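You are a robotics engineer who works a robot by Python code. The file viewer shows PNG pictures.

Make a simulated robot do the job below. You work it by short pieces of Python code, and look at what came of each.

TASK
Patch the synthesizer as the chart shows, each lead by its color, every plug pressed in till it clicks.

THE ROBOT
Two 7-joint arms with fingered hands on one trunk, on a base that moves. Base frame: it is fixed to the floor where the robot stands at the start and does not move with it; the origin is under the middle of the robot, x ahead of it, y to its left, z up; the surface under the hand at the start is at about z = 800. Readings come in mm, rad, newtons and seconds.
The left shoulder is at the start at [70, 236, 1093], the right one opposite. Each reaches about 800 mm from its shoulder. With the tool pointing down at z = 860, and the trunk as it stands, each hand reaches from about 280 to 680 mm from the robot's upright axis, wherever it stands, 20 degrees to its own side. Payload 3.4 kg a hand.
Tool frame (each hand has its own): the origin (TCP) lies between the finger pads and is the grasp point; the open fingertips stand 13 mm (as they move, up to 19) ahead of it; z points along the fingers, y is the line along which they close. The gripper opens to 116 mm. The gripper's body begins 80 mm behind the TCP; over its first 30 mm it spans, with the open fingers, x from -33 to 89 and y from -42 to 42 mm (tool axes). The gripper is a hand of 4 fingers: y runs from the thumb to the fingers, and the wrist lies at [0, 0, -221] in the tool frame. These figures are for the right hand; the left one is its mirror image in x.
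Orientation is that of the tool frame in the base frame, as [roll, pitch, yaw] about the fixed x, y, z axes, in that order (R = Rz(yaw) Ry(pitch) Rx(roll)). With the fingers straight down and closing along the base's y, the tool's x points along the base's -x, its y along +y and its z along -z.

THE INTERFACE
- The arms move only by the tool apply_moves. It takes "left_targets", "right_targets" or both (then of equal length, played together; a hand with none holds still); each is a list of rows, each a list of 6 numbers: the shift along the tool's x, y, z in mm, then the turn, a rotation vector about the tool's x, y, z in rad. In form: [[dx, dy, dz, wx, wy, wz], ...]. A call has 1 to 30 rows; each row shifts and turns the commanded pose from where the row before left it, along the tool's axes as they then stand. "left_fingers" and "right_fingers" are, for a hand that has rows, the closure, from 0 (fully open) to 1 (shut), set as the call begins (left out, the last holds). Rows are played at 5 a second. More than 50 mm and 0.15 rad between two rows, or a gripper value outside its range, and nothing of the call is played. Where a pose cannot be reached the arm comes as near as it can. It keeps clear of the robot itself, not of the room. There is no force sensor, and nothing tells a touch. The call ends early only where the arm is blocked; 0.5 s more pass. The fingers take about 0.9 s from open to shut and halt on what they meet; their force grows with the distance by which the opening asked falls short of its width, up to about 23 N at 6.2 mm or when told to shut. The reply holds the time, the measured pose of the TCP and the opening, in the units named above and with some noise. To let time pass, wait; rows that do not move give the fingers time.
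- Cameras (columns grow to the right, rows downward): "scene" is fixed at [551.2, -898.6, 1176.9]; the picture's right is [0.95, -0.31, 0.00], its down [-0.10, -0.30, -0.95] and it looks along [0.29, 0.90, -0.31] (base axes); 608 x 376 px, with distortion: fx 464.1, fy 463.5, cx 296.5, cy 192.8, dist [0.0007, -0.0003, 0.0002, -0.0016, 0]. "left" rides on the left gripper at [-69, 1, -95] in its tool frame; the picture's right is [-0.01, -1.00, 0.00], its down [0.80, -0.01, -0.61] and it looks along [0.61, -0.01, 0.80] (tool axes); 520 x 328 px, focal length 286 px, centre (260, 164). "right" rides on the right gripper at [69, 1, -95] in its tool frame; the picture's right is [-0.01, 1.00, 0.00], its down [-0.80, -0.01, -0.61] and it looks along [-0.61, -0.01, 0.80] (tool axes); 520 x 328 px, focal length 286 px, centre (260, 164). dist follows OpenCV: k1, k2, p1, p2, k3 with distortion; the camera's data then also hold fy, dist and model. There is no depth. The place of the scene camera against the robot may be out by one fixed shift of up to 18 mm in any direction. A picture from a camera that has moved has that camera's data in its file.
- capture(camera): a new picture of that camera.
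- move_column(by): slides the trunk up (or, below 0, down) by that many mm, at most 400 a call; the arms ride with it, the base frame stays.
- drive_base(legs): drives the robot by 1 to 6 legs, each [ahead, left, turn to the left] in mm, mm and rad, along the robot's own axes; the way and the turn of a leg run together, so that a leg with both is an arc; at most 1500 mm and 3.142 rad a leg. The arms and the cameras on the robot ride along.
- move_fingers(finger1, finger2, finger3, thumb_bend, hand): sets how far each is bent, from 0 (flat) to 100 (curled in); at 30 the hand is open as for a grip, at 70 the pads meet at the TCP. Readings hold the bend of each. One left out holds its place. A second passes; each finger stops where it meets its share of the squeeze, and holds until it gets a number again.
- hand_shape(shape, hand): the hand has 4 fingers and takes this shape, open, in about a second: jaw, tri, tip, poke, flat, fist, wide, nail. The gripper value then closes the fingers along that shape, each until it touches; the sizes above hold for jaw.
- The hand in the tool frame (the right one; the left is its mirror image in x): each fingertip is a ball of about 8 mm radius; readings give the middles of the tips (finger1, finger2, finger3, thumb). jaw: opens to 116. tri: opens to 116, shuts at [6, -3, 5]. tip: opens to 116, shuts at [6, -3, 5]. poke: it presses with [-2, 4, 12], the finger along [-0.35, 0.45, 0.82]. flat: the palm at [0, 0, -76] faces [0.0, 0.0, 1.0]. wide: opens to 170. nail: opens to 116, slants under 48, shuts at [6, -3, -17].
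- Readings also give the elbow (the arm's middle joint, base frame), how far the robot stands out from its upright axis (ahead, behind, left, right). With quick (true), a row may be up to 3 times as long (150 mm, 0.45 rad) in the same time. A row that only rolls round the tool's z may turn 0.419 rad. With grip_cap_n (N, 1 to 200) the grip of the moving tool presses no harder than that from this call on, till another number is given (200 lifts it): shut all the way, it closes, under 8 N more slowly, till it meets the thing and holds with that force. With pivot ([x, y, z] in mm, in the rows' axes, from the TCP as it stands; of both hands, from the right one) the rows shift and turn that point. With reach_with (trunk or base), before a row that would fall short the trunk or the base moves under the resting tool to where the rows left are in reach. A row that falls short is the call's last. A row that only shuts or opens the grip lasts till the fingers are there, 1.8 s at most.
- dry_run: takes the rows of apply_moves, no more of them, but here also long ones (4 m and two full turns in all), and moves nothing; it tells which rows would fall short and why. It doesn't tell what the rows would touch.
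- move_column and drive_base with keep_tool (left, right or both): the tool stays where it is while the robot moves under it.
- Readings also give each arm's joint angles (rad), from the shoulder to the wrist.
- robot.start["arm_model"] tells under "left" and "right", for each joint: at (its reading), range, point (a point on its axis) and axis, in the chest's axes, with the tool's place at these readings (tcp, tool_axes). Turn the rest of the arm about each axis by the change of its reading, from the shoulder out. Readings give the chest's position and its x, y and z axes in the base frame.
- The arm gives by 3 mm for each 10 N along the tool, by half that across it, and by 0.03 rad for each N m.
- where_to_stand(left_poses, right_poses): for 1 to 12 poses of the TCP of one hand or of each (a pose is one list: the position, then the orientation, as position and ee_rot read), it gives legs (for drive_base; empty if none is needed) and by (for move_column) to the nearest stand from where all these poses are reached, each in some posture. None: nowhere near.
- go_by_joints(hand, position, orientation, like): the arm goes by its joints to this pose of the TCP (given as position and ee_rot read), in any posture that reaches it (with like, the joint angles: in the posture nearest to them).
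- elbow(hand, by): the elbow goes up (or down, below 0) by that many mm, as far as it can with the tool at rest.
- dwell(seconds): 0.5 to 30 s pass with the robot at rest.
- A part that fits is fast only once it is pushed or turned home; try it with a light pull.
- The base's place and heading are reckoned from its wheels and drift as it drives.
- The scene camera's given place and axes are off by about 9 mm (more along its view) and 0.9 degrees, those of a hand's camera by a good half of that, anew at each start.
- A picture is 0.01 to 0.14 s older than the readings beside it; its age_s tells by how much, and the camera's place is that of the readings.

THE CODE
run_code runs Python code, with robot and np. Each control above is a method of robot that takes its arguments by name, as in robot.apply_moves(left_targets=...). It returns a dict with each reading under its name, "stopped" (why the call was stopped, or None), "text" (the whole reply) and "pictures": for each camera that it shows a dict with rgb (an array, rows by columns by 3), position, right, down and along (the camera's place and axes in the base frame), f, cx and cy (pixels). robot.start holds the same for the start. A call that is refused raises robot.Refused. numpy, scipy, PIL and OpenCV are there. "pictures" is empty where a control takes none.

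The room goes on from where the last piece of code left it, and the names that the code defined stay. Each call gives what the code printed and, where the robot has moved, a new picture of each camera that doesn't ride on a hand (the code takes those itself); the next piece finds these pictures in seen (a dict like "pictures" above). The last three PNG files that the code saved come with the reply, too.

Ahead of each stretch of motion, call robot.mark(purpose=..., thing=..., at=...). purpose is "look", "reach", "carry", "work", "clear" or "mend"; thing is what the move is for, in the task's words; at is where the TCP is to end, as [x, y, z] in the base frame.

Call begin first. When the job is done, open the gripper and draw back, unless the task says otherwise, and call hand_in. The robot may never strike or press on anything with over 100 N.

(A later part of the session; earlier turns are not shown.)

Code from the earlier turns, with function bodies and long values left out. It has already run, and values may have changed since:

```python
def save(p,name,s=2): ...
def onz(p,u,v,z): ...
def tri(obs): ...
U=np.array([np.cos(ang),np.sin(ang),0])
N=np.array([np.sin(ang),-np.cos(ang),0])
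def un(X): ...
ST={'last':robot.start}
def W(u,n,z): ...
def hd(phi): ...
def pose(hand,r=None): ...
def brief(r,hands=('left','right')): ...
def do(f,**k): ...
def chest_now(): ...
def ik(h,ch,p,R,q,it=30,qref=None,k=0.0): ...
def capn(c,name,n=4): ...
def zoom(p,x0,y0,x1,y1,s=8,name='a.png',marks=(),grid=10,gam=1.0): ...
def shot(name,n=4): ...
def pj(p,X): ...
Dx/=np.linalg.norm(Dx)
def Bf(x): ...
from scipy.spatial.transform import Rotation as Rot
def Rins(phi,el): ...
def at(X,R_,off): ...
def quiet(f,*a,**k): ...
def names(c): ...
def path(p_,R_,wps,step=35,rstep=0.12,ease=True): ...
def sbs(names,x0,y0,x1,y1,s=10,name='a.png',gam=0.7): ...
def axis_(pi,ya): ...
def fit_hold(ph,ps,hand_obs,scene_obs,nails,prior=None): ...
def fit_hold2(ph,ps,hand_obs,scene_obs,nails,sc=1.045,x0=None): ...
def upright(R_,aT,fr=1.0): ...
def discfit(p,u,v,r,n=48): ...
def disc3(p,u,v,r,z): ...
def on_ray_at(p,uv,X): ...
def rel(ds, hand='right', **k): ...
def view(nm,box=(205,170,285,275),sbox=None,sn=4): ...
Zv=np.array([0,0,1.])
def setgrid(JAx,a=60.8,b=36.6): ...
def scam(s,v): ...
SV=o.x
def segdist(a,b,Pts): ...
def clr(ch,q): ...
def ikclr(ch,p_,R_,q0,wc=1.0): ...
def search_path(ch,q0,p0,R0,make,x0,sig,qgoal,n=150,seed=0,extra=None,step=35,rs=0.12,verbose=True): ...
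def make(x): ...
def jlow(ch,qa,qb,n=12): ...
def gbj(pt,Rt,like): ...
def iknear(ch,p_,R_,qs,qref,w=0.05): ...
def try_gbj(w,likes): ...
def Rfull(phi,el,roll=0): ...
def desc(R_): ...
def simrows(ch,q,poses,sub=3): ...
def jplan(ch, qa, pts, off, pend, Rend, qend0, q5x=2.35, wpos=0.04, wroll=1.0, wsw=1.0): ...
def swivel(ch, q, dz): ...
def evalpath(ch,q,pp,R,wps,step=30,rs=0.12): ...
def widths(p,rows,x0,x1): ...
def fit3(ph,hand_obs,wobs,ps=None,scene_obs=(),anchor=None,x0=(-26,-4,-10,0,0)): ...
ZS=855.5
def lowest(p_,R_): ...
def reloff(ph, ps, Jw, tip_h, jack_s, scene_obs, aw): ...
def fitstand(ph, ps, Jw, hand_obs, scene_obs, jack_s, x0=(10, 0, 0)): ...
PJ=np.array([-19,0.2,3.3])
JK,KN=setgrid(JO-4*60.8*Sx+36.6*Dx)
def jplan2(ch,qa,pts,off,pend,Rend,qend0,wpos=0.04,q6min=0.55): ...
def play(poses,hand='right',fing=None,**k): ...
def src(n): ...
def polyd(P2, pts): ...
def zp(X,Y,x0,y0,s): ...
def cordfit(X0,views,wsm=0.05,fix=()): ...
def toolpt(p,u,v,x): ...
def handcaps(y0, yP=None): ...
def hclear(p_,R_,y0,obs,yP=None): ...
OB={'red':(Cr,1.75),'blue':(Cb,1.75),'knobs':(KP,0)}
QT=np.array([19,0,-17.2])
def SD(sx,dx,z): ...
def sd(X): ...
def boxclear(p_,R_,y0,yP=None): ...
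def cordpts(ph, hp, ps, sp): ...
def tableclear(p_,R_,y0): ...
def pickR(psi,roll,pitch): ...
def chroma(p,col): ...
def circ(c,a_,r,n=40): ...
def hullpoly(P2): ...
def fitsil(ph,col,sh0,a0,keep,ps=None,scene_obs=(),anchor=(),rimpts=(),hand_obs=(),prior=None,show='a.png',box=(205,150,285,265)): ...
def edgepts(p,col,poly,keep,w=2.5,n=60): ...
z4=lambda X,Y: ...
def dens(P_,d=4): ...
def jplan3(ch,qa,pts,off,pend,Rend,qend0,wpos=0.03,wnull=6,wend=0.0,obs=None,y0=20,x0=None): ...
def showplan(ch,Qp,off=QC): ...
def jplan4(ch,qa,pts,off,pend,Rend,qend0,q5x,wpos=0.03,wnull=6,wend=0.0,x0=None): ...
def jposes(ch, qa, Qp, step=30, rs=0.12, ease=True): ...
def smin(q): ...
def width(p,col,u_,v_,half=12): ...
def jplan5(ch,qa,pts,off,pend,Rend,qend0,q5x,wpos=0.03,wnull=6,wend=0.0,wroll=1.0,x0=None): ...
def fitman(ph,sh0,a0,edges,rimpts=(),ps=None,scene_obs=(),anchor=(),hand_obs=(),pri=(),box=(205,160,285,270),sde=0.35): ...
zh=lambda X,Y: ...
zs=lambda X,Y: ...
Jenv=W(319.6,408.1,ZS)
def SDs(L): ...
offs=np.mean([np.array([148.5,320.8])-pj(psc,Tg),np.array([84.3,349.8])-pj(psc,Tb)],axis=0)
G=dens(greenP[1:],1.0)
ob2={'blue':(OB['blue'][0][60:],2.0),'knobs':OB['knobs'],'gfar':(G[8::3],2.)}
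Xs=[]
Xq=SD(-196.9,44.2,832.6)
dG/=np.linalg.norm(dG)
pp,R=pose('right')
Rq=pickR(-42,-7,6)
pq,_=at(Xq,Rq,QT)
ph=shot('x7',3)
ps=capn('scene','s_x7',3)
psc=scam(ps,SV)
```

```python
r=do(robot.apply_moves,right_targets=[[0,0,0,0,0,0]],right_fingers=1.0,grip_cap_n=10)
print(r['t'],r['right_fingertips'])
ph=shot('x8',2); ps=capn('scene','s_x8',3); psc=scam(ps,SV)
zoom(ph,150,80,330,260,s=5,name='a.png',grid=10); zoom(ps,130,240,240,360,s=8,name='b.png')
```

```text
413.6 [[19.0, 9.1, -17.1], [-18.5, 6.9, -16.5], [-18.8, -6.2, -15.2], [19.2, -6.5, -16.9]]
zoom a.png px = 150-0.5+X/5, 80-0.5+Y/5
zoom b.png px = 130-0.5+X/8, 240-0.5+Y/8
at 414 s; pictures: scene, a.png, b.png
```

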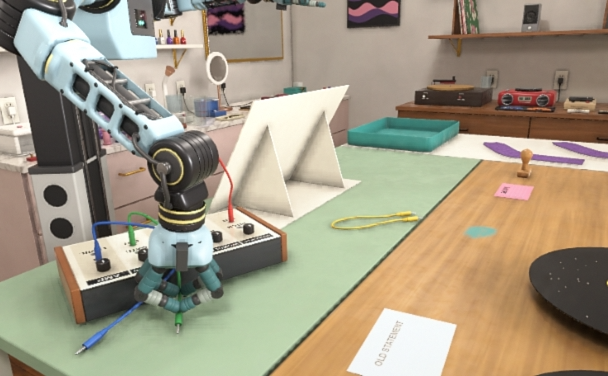

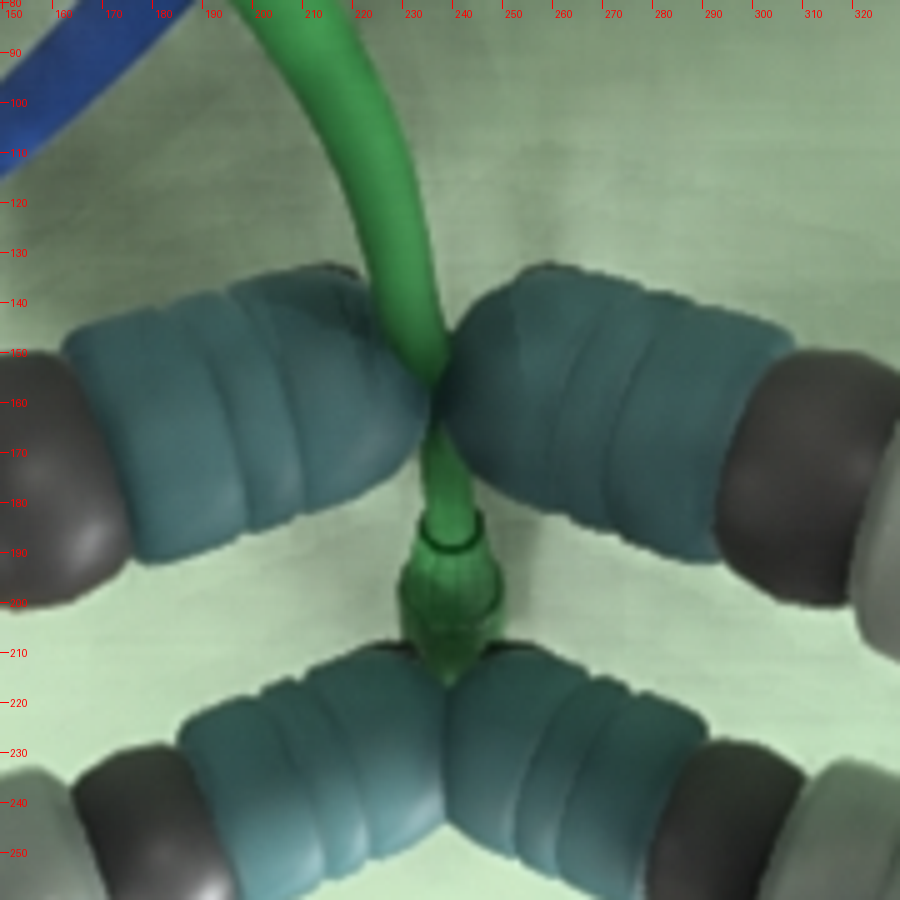

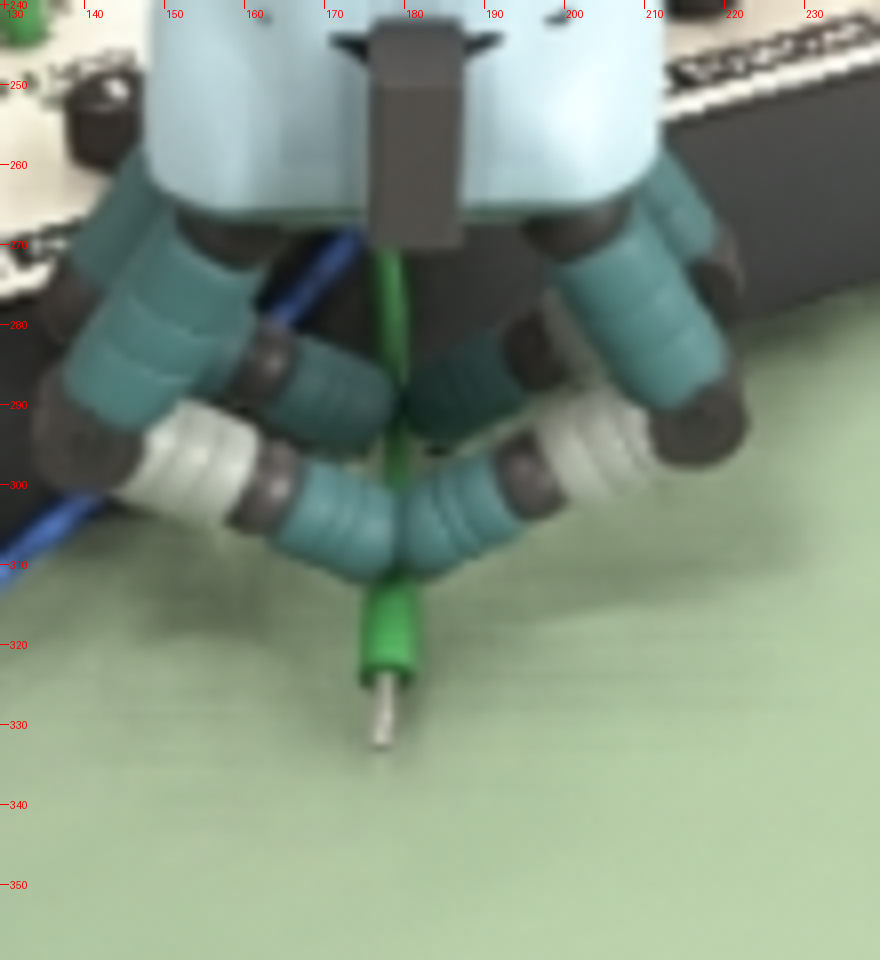

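```python
ch=chest_now(); q=np.array(ST['last']['right_joint angles']); pp,R=pose('right')
chU=(ch[0]+121*Zv,ch[1])
Jl=JK['level']+1*U+4*N
qi0=np.array([-0.08,1.04,-1.51,1.62,2.45,1.63,1.19])
for phi in (-22,-12,-2):
  for el in (18,26):
    R_=Rins(phi,el); p_,_=at(Jl+57*Zv,R_,QT); qq,e,m=iknear(chU,p_,R_,qi0,qi0); 
    print(phi,el,qq.round(2),round(e,3),round(m,2),smin(qq).round(2),{k:(float(v[0]),v[1]) for k,v in hclear(p_,R_,8,{k:OB[k] for k in ('g1','b1','red')},yP=27).items()})
```

```text
-22 18 [-0.18  0.94 -1.45  1.43  2.49  1.69  1.35] 0.0 0.32 0.38 {'g1': (17.4, 'P-m'), 'b1': (27.1, 'Q+n'), 'red': (76.3, 'P-p')}
-22 26 [-0.18  1.05 -1.46  1.57  2.53  1.59  1.33] 0.0 0.33 0.42 {'g1': (21.1, 'P-m'), 'b1': (26.6, 'Q+n'), 'red': (77.3, 'Q-p')}
-12 18 [-0.17  0.96 -1.55  1.38  2.36  1.66  1.39] 0.0 0.35 0.37 {'g1': (26.1, 'P-m'), 'b1': (26.7, 'Q+n'), 'red': (87.7, 'Q-p')}
-12 26 [-0.16  1.07 -1.56  1.53  2.39  1.56  1.36] 0.0 0.45 0.41 {'g1': (30.0, 'P-m'), 'b1': (26.1, 'Q+n'), 'red': (86.7, 'Q-p')}
-2 18 [-0.17  0.97 -1.63  1.31  2.22  1.64  1.43] 0.0 0.37 0.34 {'g1': (32.0, 'P-d'), 'b1': (26.5, 'Q+n'), 'red': (97.7, 'Q-p')}
-2 26 [-0.16  1.08 -1.63  1.47  2.24  1.52  1.39] 0.0 0.48 0.38 {'g1': (35.9, 'P-d'), 'b1': (26.0, 'Q+n'), 'red': (96.6, 'Q-p')}
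at 414 s; pictures: none, as the robot has not moved
```

```python
q,_=ik('right',ch,pp,R,q)
Re=Rins(-10,25); pe,_=at(Jl+115*Zv-8*hd(-10),Re,QT)
qe,e,m=iknear(chU,pe,Re,qi0,qi0); print(qe.round(2),e,m)
print(un(pp+121*Zv+R@QT))
pts_=[W(268,535,995),W(262,500,1018),W(258,460,1025),W(258,420,1020),W(260,388,1002)]
Qp=jplan5(chU,q,pts_,QT,pe,Re,qe,2.4,wend=0.5,wroll=1.5)
showplan(chU,Qp,QT)
poses=jposes(chU,q,Qp,step=25,rs=0.10)
Qs,e=simrows(chU,q,poses); print(len(poses),e,Qs[-1].round(2),np.abs(np.diff(Qs,axis=0)).max(0).round(2))
tipT=np.array([-46,0,12.])
for (p_,R_),qq in zip(poses[::2],Qs[::2]):
    hc=hclear(p_,R_,8,{k:OB[k] for k in ('red','blue','g1','b1')}); tp=p_+R_@tipT
    print(un(p_+R_@QT).round(0),'tip',un(tp).round(0),'d blue %.0f'%np.linalg.norm(OB['blue'][0]-tp,axis=1).min(),qq.round(2),{k:(float(v[0]),v[1]) for k,v in hc.items() if v[0]<35})
```

```text
[-0.19  1.24 -1.59  1.79  2.34  1.67  1.32] 2.2789053546185628e-05 0.34012649136553996
[278.9  559.3  954.12]
[-0.06  1.65 -0.83  1.41  1.91 -0.81 -0.12] [268. 536. 995.] z [-0.01 -0.1  -1.  ] x [ 0.93 -0.36  0.03]
[-0.1   1.92 -1.06  1.71  2.16 -0.44  0.34] [ 263.  500. 1018.] z [ 0.03 -0.   -1.  ] x [0.98 0.19 0.02]
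[-0.16  2.05 -1.26  2.    2.35  0.1   0.68] [ 259.  461. 1024.] z [ 0.04  0.22 -0.98] x [0.74 0.65 0.18]
[-0.1   1.94 -1.51  2.17  2.42  0.67  0.91] [ 259.  421. 1019.] z [-0.    0.47 -0.88] x [0.39 0.81 0.43]
[-0.11  1.65 -1.64  2.11  2.38  1.21  1.13] [ 260.  391. 1000.] z [-0.08  0.69 -0.72] x [0.11 0.72 0.68]
[-0.15  1.24 -1.64  1.79  2.35  1.67  1.33] [266. 375. 971.] z [-0.16  0.89 -0.42] x [-0.07  0.42  0.91]
31 0.00018243572590515716 [-0.09  1.24 -1.71  1.79  2.37  1.69  1.34] [0.07 0.1  0.06 0.08 0.07 0.13 0.11]
[276. 558. 959.] tip [229. 599. 924.] d blue 120 [ 0.11  1.33 -0.72  1.1   1.64 -1.08 -0.57] {}
[269. 550. 978.] tip [214. 582. 946.] d blue 134 [-0.01  1.49 -0.74  1.25  1.77 -0.95 -0.35] {}
[268. 537. 994.] tip [208. 559. 963.] d blue 136 [-0.08  1.64 -0.8   1.4   1.9  -0.82 -0.14] {}
[ 267.  524. 1005.] tip [203. 534. 975.] d blue 126 [-0.11  1.76 -0.88  1.52  2.01 -0.7   0.04] {}
[ 265.  512. 1013.] tip [200. 510. 983.] d blue 116 [-0.12  1.85 -0.97  1.62  2.1  -0.57  0.2 ] {}
[ 262.  499. 1018.] tip [200. 486. 987.] d blue 106 [-0.12  1.93 -1.05  1.72  2.18 -0.42  0.35] {}
[ 261.  486. 1021.] tip [202. 464. 988.] d blue 97 [-0.13  1.99 -1.13  1.82  2.24 -0.26  0.48] {}
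[ 260.  473. 1023.] tip [207. 442. 987.] d blue 88 [-0.15  2.03 -1.2   1.92  2.31 -0.08  0.59] {}
[ 258.  459. 1024.] tip [212. 423. 983.] d blue 79 [-0.14  2.05 -1.28  2.01  2.38  0.12  0.67] {}
[ 258.  445. 1023.] tip [220. 405. 978.] d blue 73 [-0.1   2.03 -1.39  2.09  2.42  0.32  0.74] {}
[ 258.  429. 1021.] tip [229. 389. 969.] d blue 68 [-0.05  1.98 -1.5   2.15  2.43  0.55  0.84] {}
[ 259.  412. 1015.] tip [238. 375. 959.] d blue 66 [-0.03  1.88 -1.6   2.18  2.41  0.8   0.94] {}
[ 260.  397. 1007.] tip [247. 365. 945.] d blue 64 [-0.03  1.75 -1.68  2.15  2.39  1.06  1.06] {}
[259. 388. 995.] tip [253. 366. 927.] d blue 55 [-0.04  1.57 -1.72  2.06  2.37  1.31  1.17] {}
[261. 383. 980.] tip [259. 372. 909.] d blue 45 [-0.06  1.38 -1.73  1.91  2.37  1.54  1.27] {}
[266. 375. 971.] tip [266. 374. 899.] d blue 43 [-0.09  1.24 -1.71  1.79  2.37  1.69  1.34] {}
at 414 s; pictures: none, as the robot has not moved
```

```python
robot.mark(purpose='carry',thing='free plug of the green lead',at=[float(x) for x in pe])
r=do(robot.move_column,by=120); brief(r,('right',)); print(r['right_fingertips'])
ph=shot('x9',1); ps=capn('scene','s_x9',1)
save(ph,'a.png',2); zoom(ps,60,110,280,360,s=4,name='b.png',grid=20)
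```

```text
t 415.9 stopped None base [459.0, 373.7, -0.29] chest [460.2, 377.4, 1420.9]
right p [ 565.6 -277.   933.8] un [265.23 571.21 933.8 ] gap 0.1 q [0.14, 1.293, -0.726, 1.059, 1.614, -1.1, -0.632] elb un [ 249.65  363.39 1331.8 ]
[[19.0, 9.1, -17.1], [-18.5, 6.9, -16.5], [-19.1, -5.6, -16.4], [19.2, -6.5, -16.9]]
zoom b.png px = 60-0.5+X/4, 110-0.5+Y/4
at 416 s; pictures: scene, a.png, b.png
```

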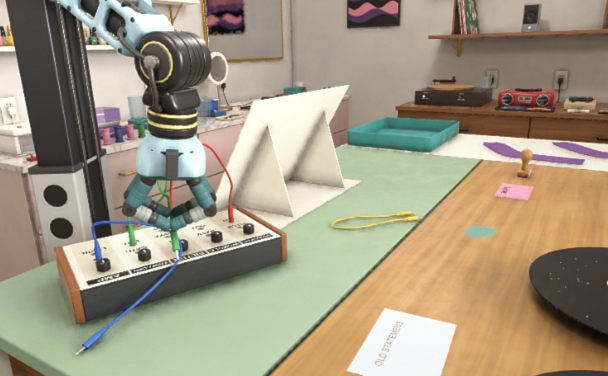

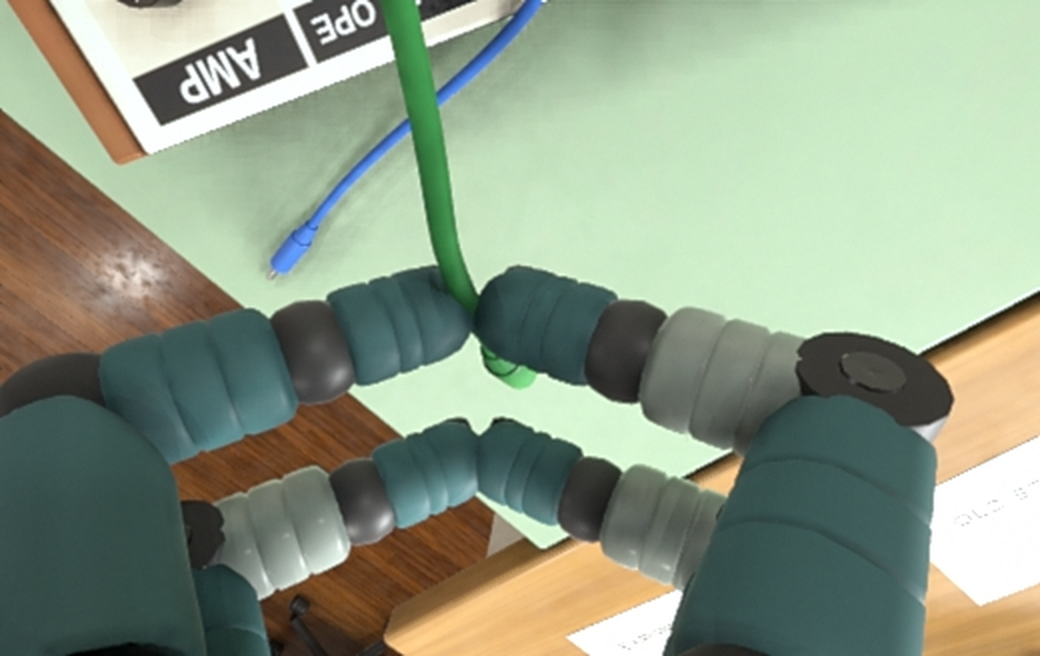

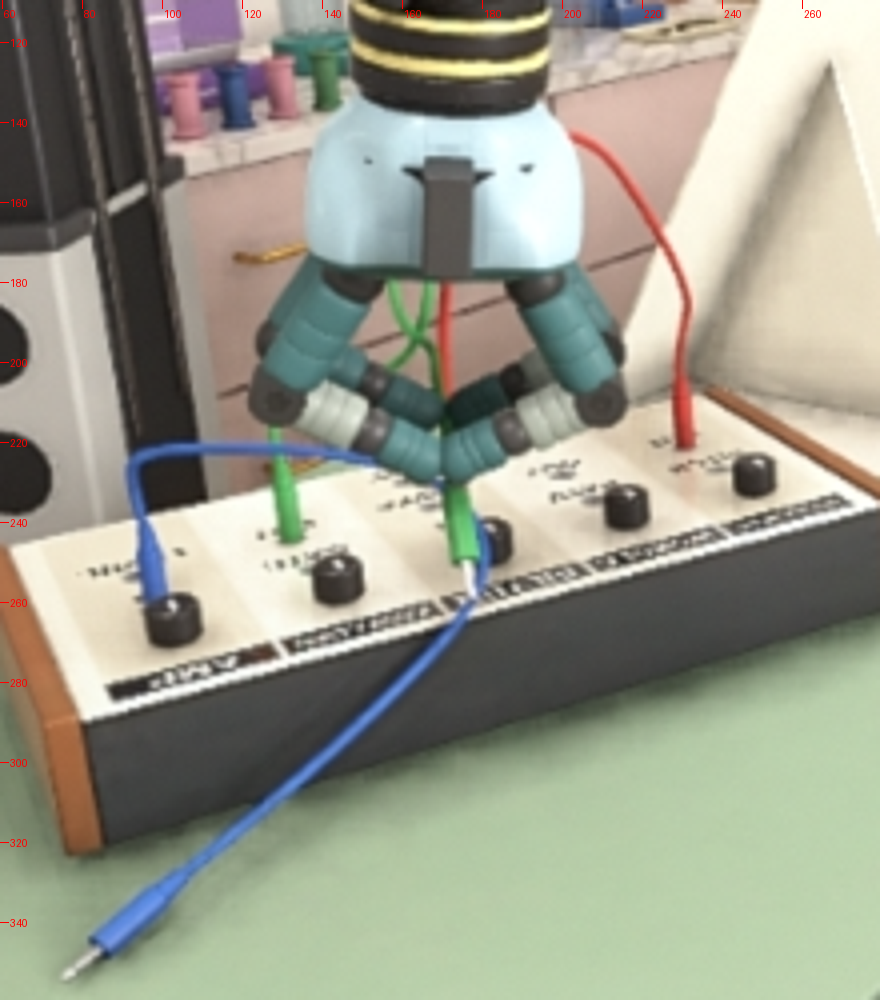

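```python
ch=chest_now(); q=np.array(ST['last']['right_joint angles']); pp,R=pose('right'); q,_=ik('right',ch,pp,R,q)
Qp=jplan5(ch,q,pts_,QT,pe,Re,qe,2.4,wend=0.5,wroll=1.5,x0=Qp)
poses=jposes(ch,q,Qp,step=26,rs=0.105); print(len(poses))
Qs,e=simrows(ch,q,poses); print(e,Qs[-1].round(2))
r=play(poses); print(r['right_fingertips'])
ph=shot('x10',1); ps=capn('scene','s_x10',1)
save(ph,'a.png',2); zoom(ps,20,110,240,300,s=5,name='b.png',grid=20)
```

```text
30
0.00019466678540471367 [-0.09  1.24 -1.71  1.79  2.37  1.69  1.34]
t 423.2 None [265.7 380.  945.2] [264.8 382.3 946. ] [-0.134, 1.232, -1.66, 1.785, 2.354, 1.686, 1.33]
[[19.0, 9.1, -17.1], [-18.5, 6.9, -16.5], [-19.1, -5.6, -16.4], [19.2, -6.5, -16.9]]
zoom b.png px = 20-0.5+X/5, 110-0.5+Y/5
at 423 s; pictures: scene, a.png, b.png
```

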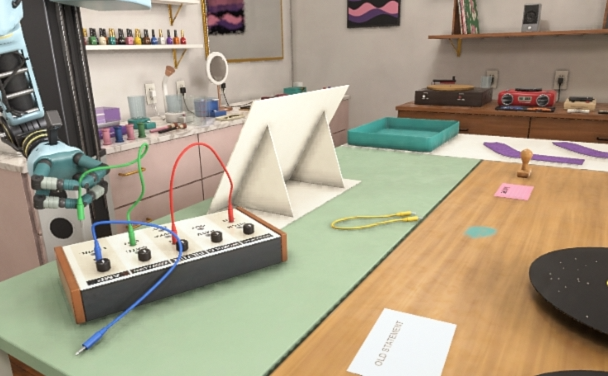

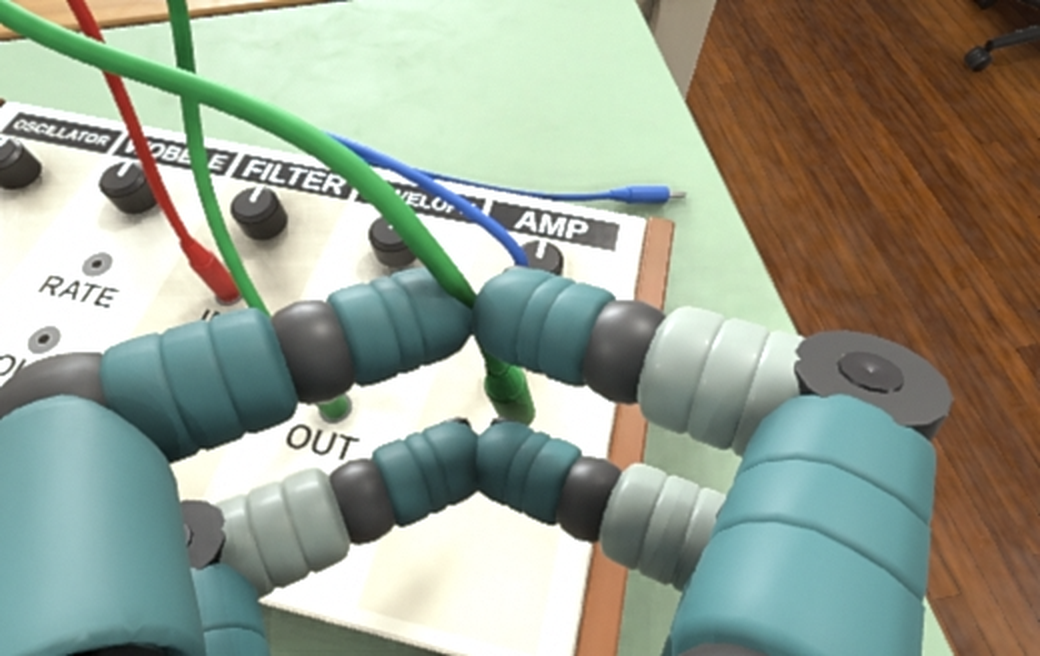

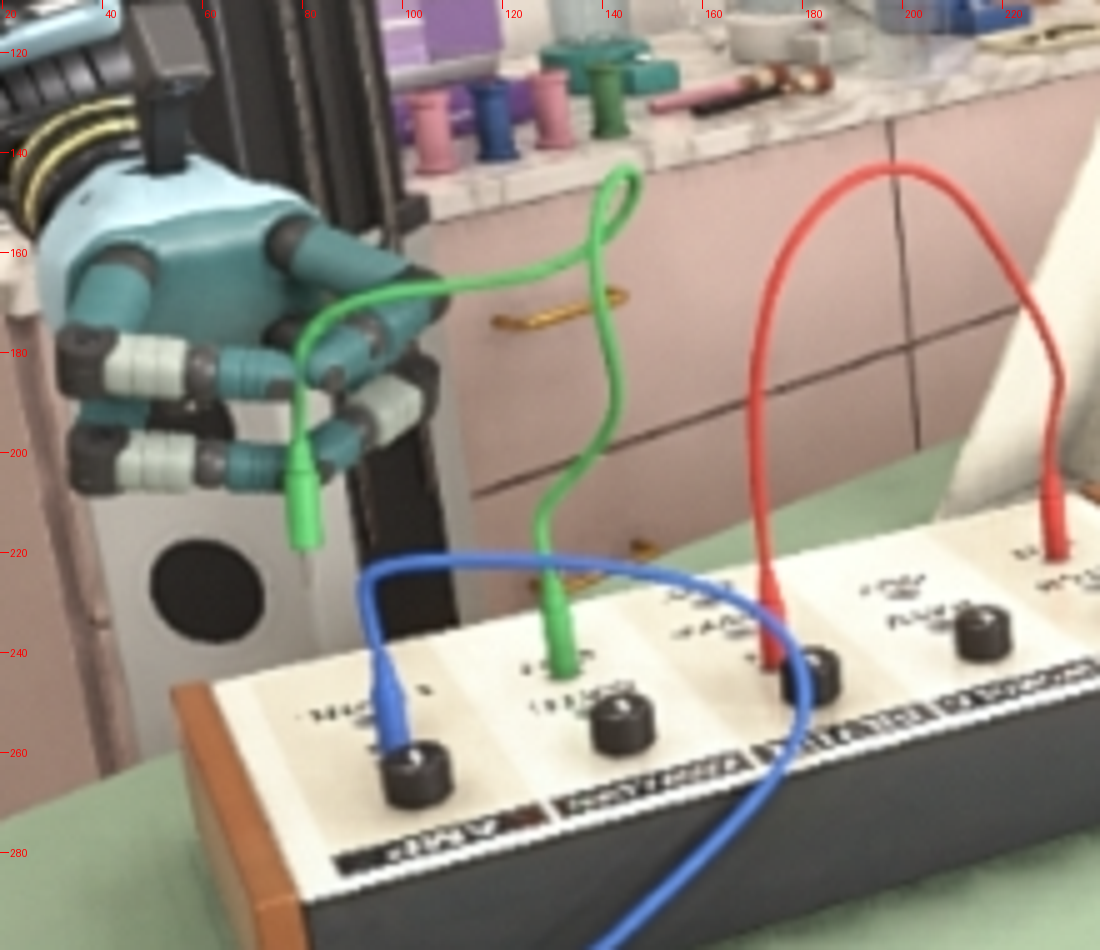

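```python
robot.mark(purpose='carry',thing='green plug to AMP LEVEL',at=[float(x) for x in at(Jl+62*Zv,Re,QT)[0]])
r=do(robot.move_fingers,finger2=58,finger3=58,hand='right'); print(r['t'],r['right_fingertips'])
ph=shot('x11',4); ps=capn('scene','s_x11',5); psc=scam(ps,SV)
zoom(ph,215,150,305,250,s=10,name='a.png',grid=5,gam=0.7,marks=[tuple(pj(ph,Jl))]); zoom(ps,60,170,120,260,s=10,name='b.png',grid=5,marks=[tuple(pj(psc,Jl))])
```

```text
424.6 [[19.0, 9.1, -17.1], [-19.3, 10.3, -8.7], [-19.3, -9.5, -9.0], [19.2, -6.5, -16.9]]
zoom a.png px = 215-0.5+X/10, 150-0.5+Y/10
zoom b.png px = 60-0.5+X/10, 170-0.5+Y/10
at 427 s; pictures: scene, a.png, b.png
```

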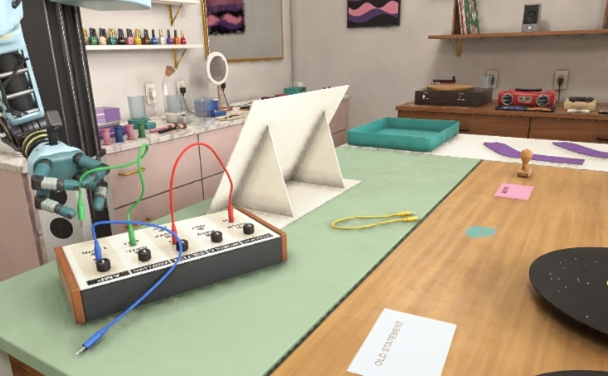

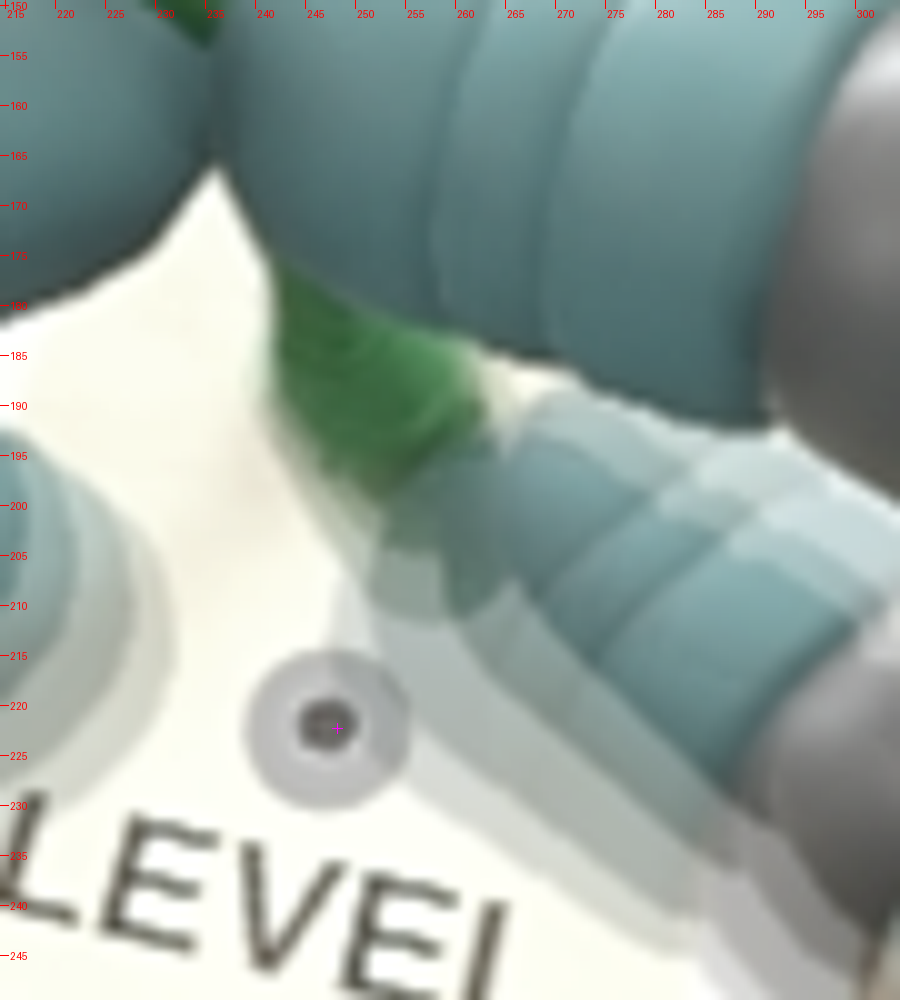

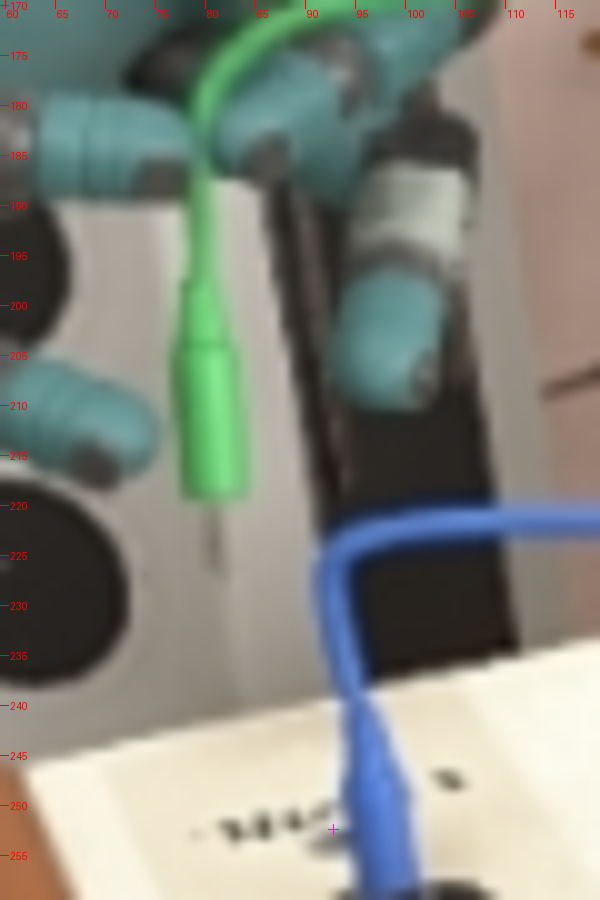

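```python
rr=robot.capture(camera='right'); print([k for k in rr.keys()][:30])
if 'right_position' in rr: ST['last']=rr
print(rr.get('t'),rr.get('right_fingertips'))
ph=shot('x11',4); ps=capn('scene','s_x11',5); psc=scam(ps,SV)
zoom(ph,215,160,295,240,s=12,name='a.png',grid=5,gam=0.7,marks=[tuple(pj(ph,Jl))]); zoom(ps,60,170,120,260,s=10,name='b.png',grid=5,marks=[tuple(pj(psc,Jl))])
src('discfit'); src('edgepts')
```

```text
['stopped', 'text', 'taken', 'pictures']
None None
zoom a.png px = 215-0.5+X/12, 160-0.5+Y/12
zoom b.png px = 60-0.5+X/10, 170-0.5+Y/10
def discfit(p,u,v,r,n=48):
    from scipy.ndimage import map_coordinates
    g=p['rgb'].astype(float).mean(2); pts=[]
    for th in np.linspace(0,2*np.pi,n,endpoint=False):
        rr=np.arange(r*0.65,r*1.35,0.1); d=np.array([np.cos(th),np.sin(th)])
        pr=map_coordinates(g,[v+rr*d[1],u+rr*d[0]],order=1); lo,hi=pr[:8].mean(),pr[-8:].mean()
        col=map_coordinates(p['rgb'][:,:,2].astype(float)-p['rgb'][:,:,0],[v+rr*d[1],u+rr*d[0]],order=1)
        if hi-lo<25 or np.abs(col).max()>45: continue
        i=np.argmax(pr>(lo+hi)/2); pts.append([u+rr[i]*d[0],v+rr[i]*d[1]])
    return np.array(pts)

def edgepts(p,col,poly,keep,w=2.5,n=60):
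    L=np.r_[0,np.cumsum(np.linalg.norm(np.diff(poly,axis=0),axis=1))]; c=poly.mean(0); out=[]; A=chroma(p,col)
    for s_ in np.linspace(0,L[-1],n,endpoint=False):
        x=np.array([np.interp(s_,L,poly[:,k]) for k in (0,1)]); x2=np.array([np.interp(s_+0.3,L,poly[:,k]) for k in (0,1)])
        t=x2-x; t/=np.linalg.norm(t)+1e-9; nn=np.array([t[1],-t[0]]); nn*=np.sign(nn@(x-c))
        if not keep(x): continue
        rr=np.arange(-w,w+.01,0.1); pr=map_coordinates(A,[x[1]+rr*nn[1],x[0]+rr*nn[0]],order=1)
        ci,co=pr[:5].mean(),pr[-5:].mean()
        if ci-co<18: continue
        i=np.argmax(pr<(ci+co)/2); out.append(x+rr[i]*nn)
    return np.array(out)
at 427 s; pictures: a.png, b.png
```

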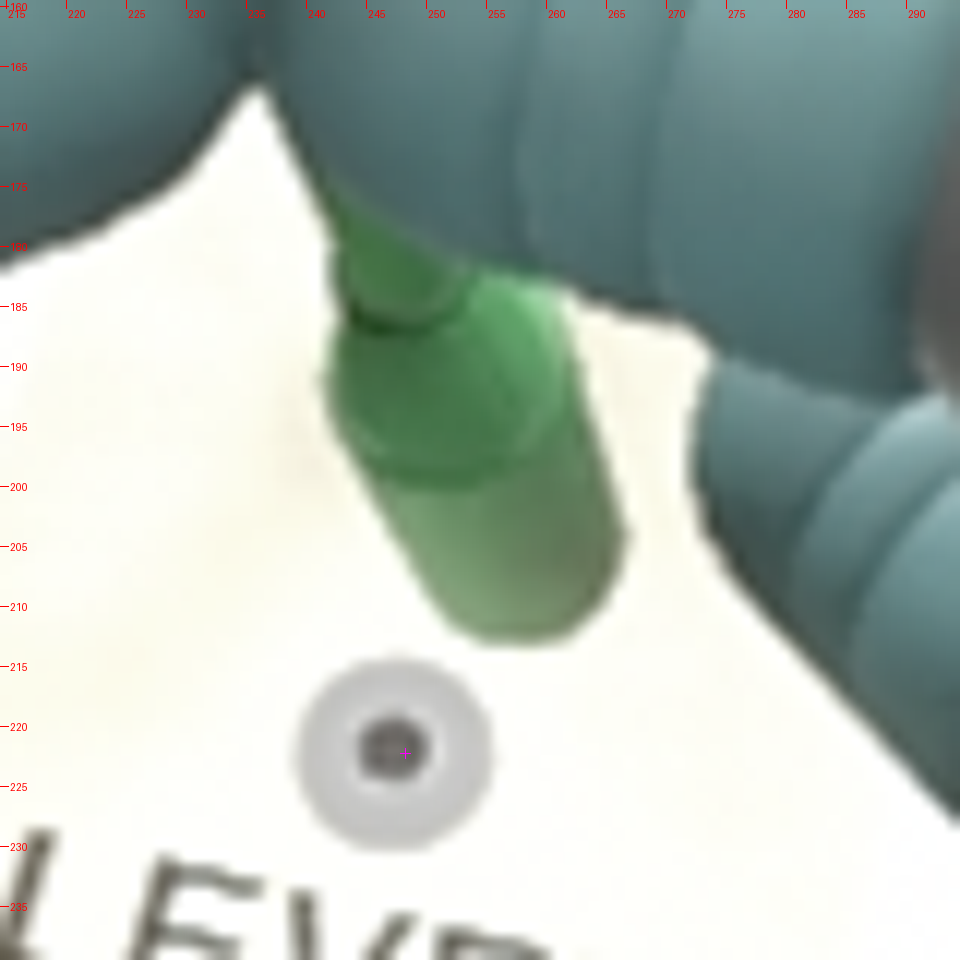

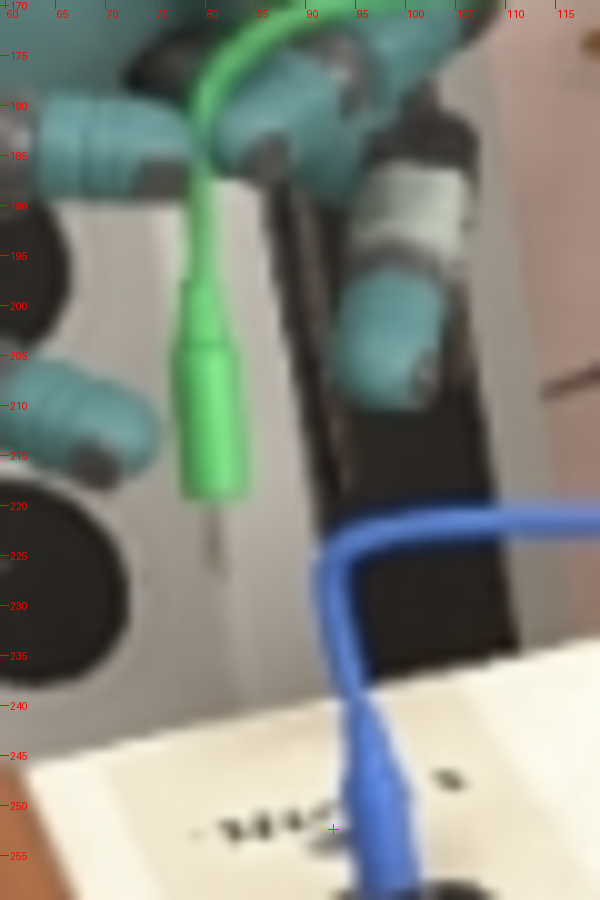

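```python
Jl,dia,n_,sdv=disc3(ph,247.4,222.3,8.2,ZS); print(un(Jl),dia,n_,sdv, 'hole',un(onz(ph,247.3,221.9,ZS+1)))
Z_=lambda L:[zp(X,Y,215,160,12) for X,Y in L]
edges=Z_([(322,378),(335,430),(375,505),(410,562),(440,612),(480,640),(525,646),(570,637),(605,603),(627,545),(605,455),(585,385),(570,325)])
rim=Z_([(390,482),(440,491),(490,484)])
sh,aT=fitman(ph,[-8,8,0],axis_(0.55,0.2),edges,rimpts=rim,ps=psc,scene_obs=[(0,(79.7,203.8),0.5),(24,(80.7,218.7),0.5),(38,(80.9,226.8),0.8),(-10,(79.3,197.6),0.7)],anchor=[(Jl,(91.9,253.7),0.6),(Jenv,(131.6,244.2),0.6)],hand_obs=[(-10,zp(402,270,215,160,12),0.6)])
pp,R=pose('right'); Ru=upright(R,aT); print(desc(R),desc(Ru))
```

```text
[265.39 382.86 855.5 ] 11.828169871631383 48 0.05539966519799218 hole [265.38 382.86 856.5 ]
res [ 1.   0.4  0.1  0.8  0.5  0.1  0.1 -0.8  0.2  0.5  1.   0.6 -0.2 -0.3 -0.2 -0.5  0.6  0.3 -1.2  0.2 -0.5  0.6  0.4  1.1 -1.1 -0.1  2.4 -1.3  0.2 -0.3]
sh [-9.9  5.4 -1.8] pitch 28.7+-0.4 yaw 6.1 off [0.  0.6] tip [-43.1   9.5  16.4] z at P 3.2 at Q -17.6 world axis (Sx,Dx) [-5.   5.4]
[-9.96 24.74 -0.09] [-6.78 28.56  6.99]
at 427 s; pictures: none, as the robot has not moved
```

```python
tipT=sh+38*aT
tg=at(Jl+8*Zv,Ru,tipT)
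print(hclear(*tg,8,{k:OB[k] for k in ('g1','b1','red','blue')},yP=27),boxclear(*tg,8,27))
robot.mark(purpose='carry',thing='green plug to AMP LEVEL',at=[float(x) for x in tg[0]])
r=play(path(pp,R,[tg],10,0.05)); print(r['right_fingertips'])
ph=shot('x12',4); ps=capn('scene','s_x12',5); psc=scam(ps,SV)
B_=lambda x:ph['t']+ph['R']@x
zoom(ph,215,160,295,240,s=12,name='a.png',grid=5,gam=0.7,marks=[tuple(pj(ph,Jl)),tuple(pj(ph,B_(tipT)))+((0,255,255),),tuple(pj(ph,B_(sh+24*aT)))+((255,255,0),)]); zoom(ps,65,190,125,280,s=10,name='b.png',grid=5,marks=[tuple(pj(psc,Jl)),tuple(pj(psc,B_(tipT)))+((0,255,255),)])
```

```text
{'g1': (np.float64(32.5), 'P-d'), 'b1': (np.float64(36.0), 'P+n'), 'red': (np.float64(89.0), 'Q-p'), 'blue': (np.float64(31.2), 'Q+n')} (np.float64(32.1), 'P+d')
t 428.2 None [269.6 390.5 909.7] [268.8 389.9 909.9] [-0.082, 1.182, -1.695, 1.66, 2.347, 1.552, 1.477]
[[19.0, 9.1, -17.1], [-18.8, 25.4, 3.7], [-18.9, -26.5, 3.1], [19.2, -6.5, -16.9]]
zoom a.png px = 215-0.5+X/12, 160-0.5+Y/12
zoom b.png px = 65-0.5+X/10, 190-0.5+Y/10
at 428 s; pictures: scene, a.png, b.png
```

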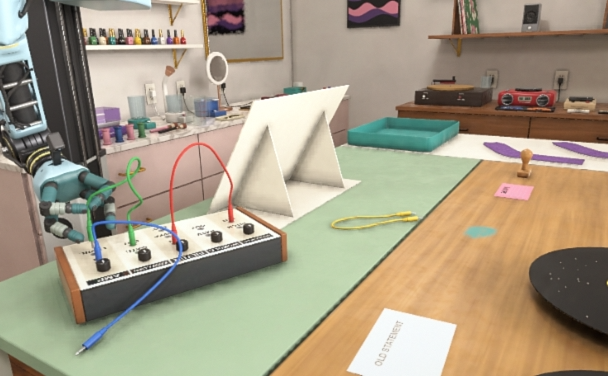

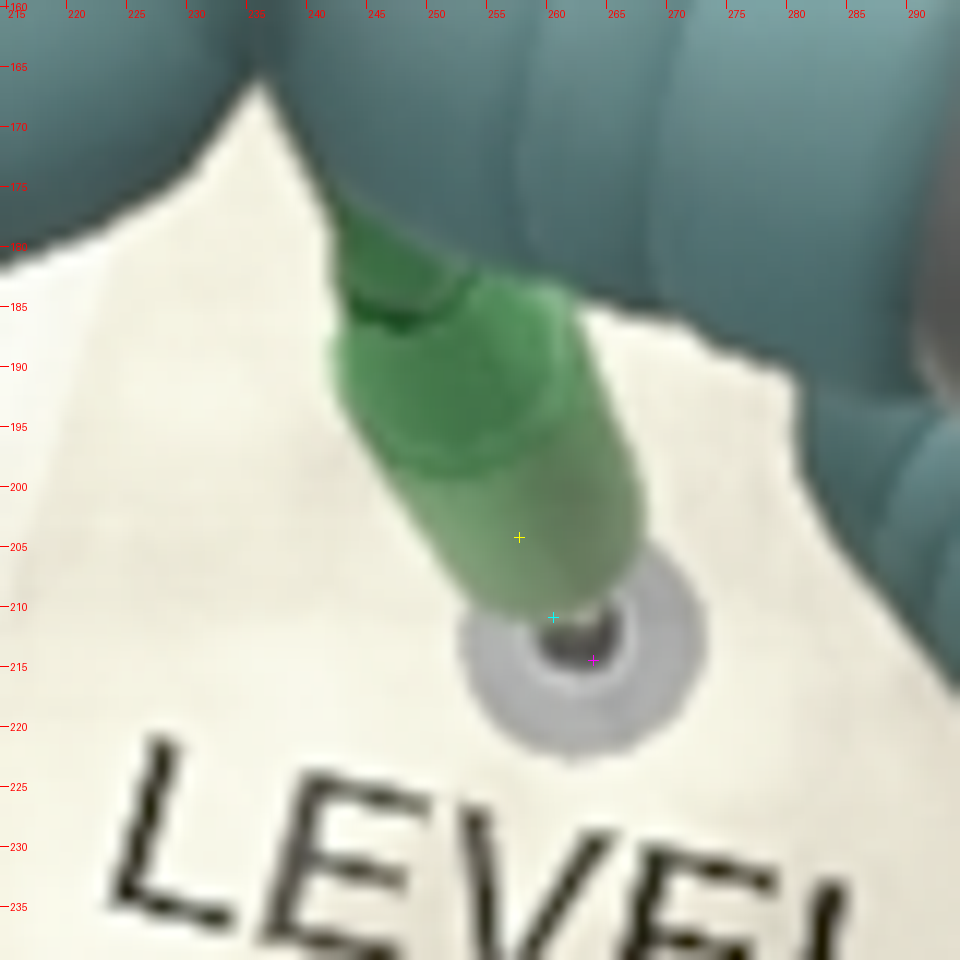

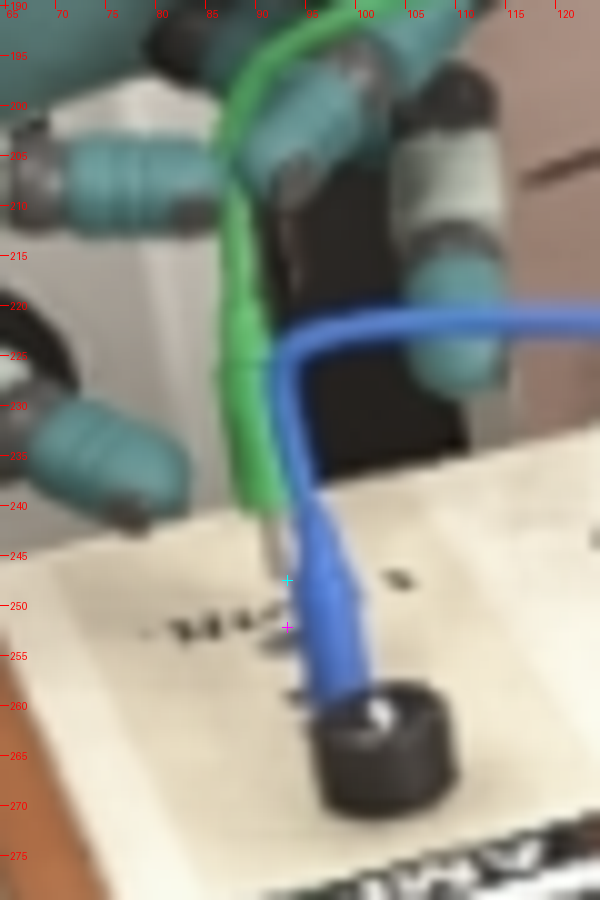

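```python
Jl2,dia,n_,sdv=disc3(ph,263,212.3,10.3,ZS); print(un(Jl2),dia,n_,sdv,'hole',un(onz(ph,262.8,211.8,ZS+1)))
edges=Z_([(330,360),(338,405),(380,472),(425,540),(468,598),(505,620),(545,625),(590,608),(630,570),(646,515),(632,450),(605,380),(582,322)])
rim=Z_([(400,470),(450,479),(500,470)])
sh,aT=fitman(ph,sh,aT,edges,rimpts=rim,ps=psc,scene_obs=[(0,(89.2,225.9),0.6),(24,(90.8,240.3),0.6),(38,(92.3,247.8),0.8)],anchor=[(Jl2,(92.2,253.7),0.6),(Jenv,(131.6,244.2),0.6)],hand_obs=[(-10,zp(405,264,215,160,12),0.6)])
tip=ph['t']+ph['R']@(sh+38*aT); print('tip-hole',un(tip-Jl2).round(1))
```

```text
[265.72 384.14 855.5 ] 12.18409545586608 38 0.4061835396913427 hole [265.67 384.32 856.5 ]
res [ 0.6  0.3  0.4  0.5  0.3 -0.2 -0.5  0.2  0.2  0.6 -0.   0.   0.2 -0.3 -0.2 -0.3  0.9  0.2 -1.1  0.2  0.1  0.  -0.1  0.9  1.9 -0.9 -0.9 -0. ]
sh [-9.4  5.8 -1.7] pitch 30.1+-0.4 yaw 7.2 off [-0.6  0.8] tip [-42.   10.6  17.2] z at P 3.9 at Q -18.1 world axis (Sx,Dx) [-0.6  1.6]
tip-hole [-0.6  0.1  8.4]
at 428 s; pictures: none, as the robot has not moved
```

```python
pp,R=pose('right')
robot.mark(purpose='work',thing='green plug into AMP LEVEL',at=[float(x) for x in pp-13*Zv])
r=rel([0.6*U-4*Zv,-4.5*Zv,-4.5*Zv])
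ph=shot('x13',4); ps=capn('scene','s_x13',5); psc=scam(ps,SV)
zoom(ph,215,160,295,240,s=12,name='a.png',grid=5,gam=0.7,marks=[tuple(pj(ph,Jl2)),tuple(pj(ph,B_(sh+24*aT)))+((255,255,0),)]); zoom(ps,65,190,125,280,s=10,name='b.png',grid=5,marks=[tuple(pj(psc,Jl2))])
```

```text
t 429.3 None un [269.8 391.1 898.2] tips [[19.0, 9.1, -17.1], [-18.8, 25.4, 3.7], [-18.9, -26.5, 3.1], [19.2, -6.5, -16.9]]
zoom a.png px = 215-0.5+X/12, 160-0.5+Y/12
zoom b.png px = 65-0.5+X/10, 190-0.5+Y/10
at 429 s; pictures: scene, a.png, b.png
```

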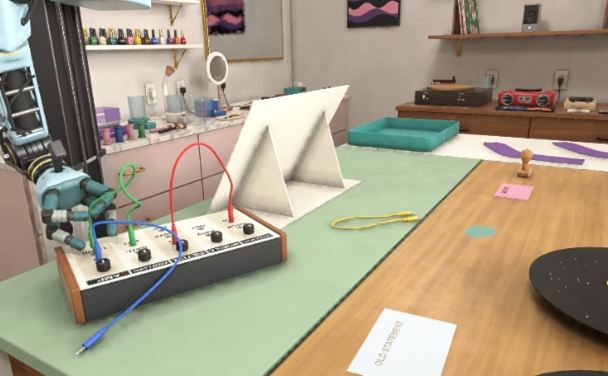

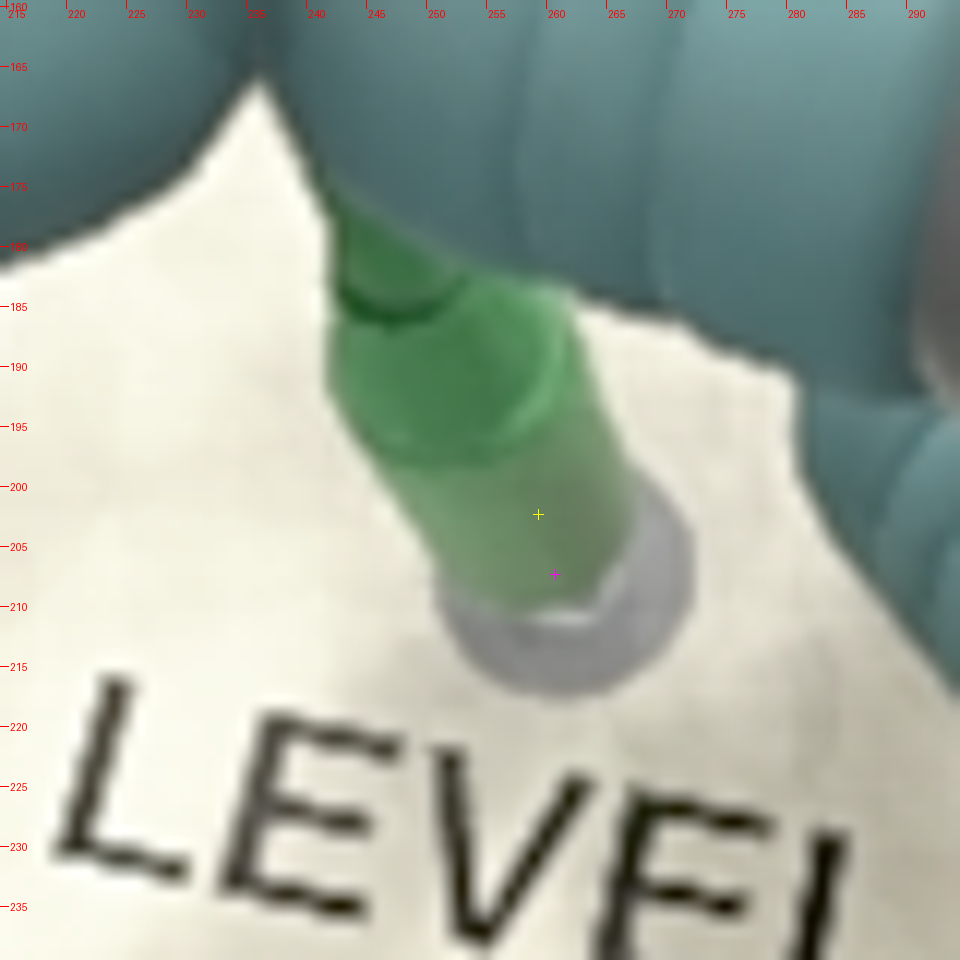

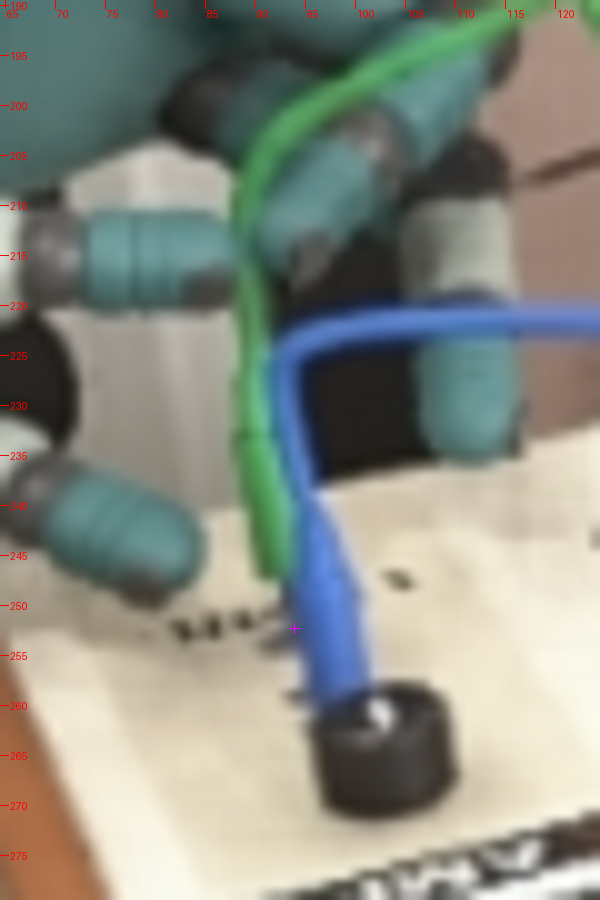

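```python
pp,R=pose('right'); Qw=pp+R@QT
shw=ph['t']+ph['R']@(sh+[0,-0.4,0.2]); axw=Jl2-shw; gap0=np.linalg.norm(axw)-24; axw/=np.linalg.norm(axw); print('gap',gap0,'axis',un(axw).round(3))
Pw=pp+R@PJ; Pon=shw+axw*((Pw-shw)@axw); print('L at P',(Pw-shw)@axw,'off',(R.T@(Pon-Pw)).round(1))
v1=Pw-Qw; v2=Pon-Qw; ax=np.cross(v1,v2); ang=np.arcsin(np.linalg.norm(ax)/np.linalg.norm(v1)/np.linalg.norm(v2)); print(np.degrees(ang))
R2=Rot.from_rotvec(ax/np.linalg.norm(ax)*ang*0.85).as_matrix()@R
tg=at(Qw-2.5*Zv,R2,QT); print(desc(R2),boxclear(tg[0]-10*Zv,R2,8,13))
r=play([at(Qw-1.0*Zv,Rot.from_rotvec(ax/np.linalg.norm(ax)*ang*0.25).as_matrix()@R,QT),at(Qw-2*Zv,Rot.from_rotvec(ax/np.linalg.norm(ax)*ang*0.62).as_matrix()@R,QT),tg],grip_cap_n=20)
ph=shot('x14',3); ps=capn('scene','s_x14',3); psc=scam(ps,SV)
zoom(ph,200,160,280,240,s=12,name='a.png',grid=5,gam=0.7,marks=[tuple(pj(ph,Jl2)),tuple(pj(ph,B_(PJ)))+((255,255,0),)]); zoom(ps,65,190,125,280,s=10,name='b.png',grid=5,marks=[tuple(pj(psc,Jl2))])
```

```text
gap 10.723741773975952 axis [-0.02  0.01 -1.  ]
L at P 10.089411928572765 off [ 0.6  6.6 -0.6]
8.916612791524626
[-10.72  29.03  -1.58] (np.float64(10.4), 'P-d')
t 430.3 None [266.8 389.2 895.5] [266.6 390.4 895.5] [-0.075, 1.134, -1.676, 1.616, 2.423, 1.538, 1.337]
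zoom a.png px = 200-0.5+X/12, 160-0.5+Y/12
zoom b.png px = 65-0.5+X/10, 190-0.5+Y/10
at 430 s; pictures: scene, a.png, b.png
```

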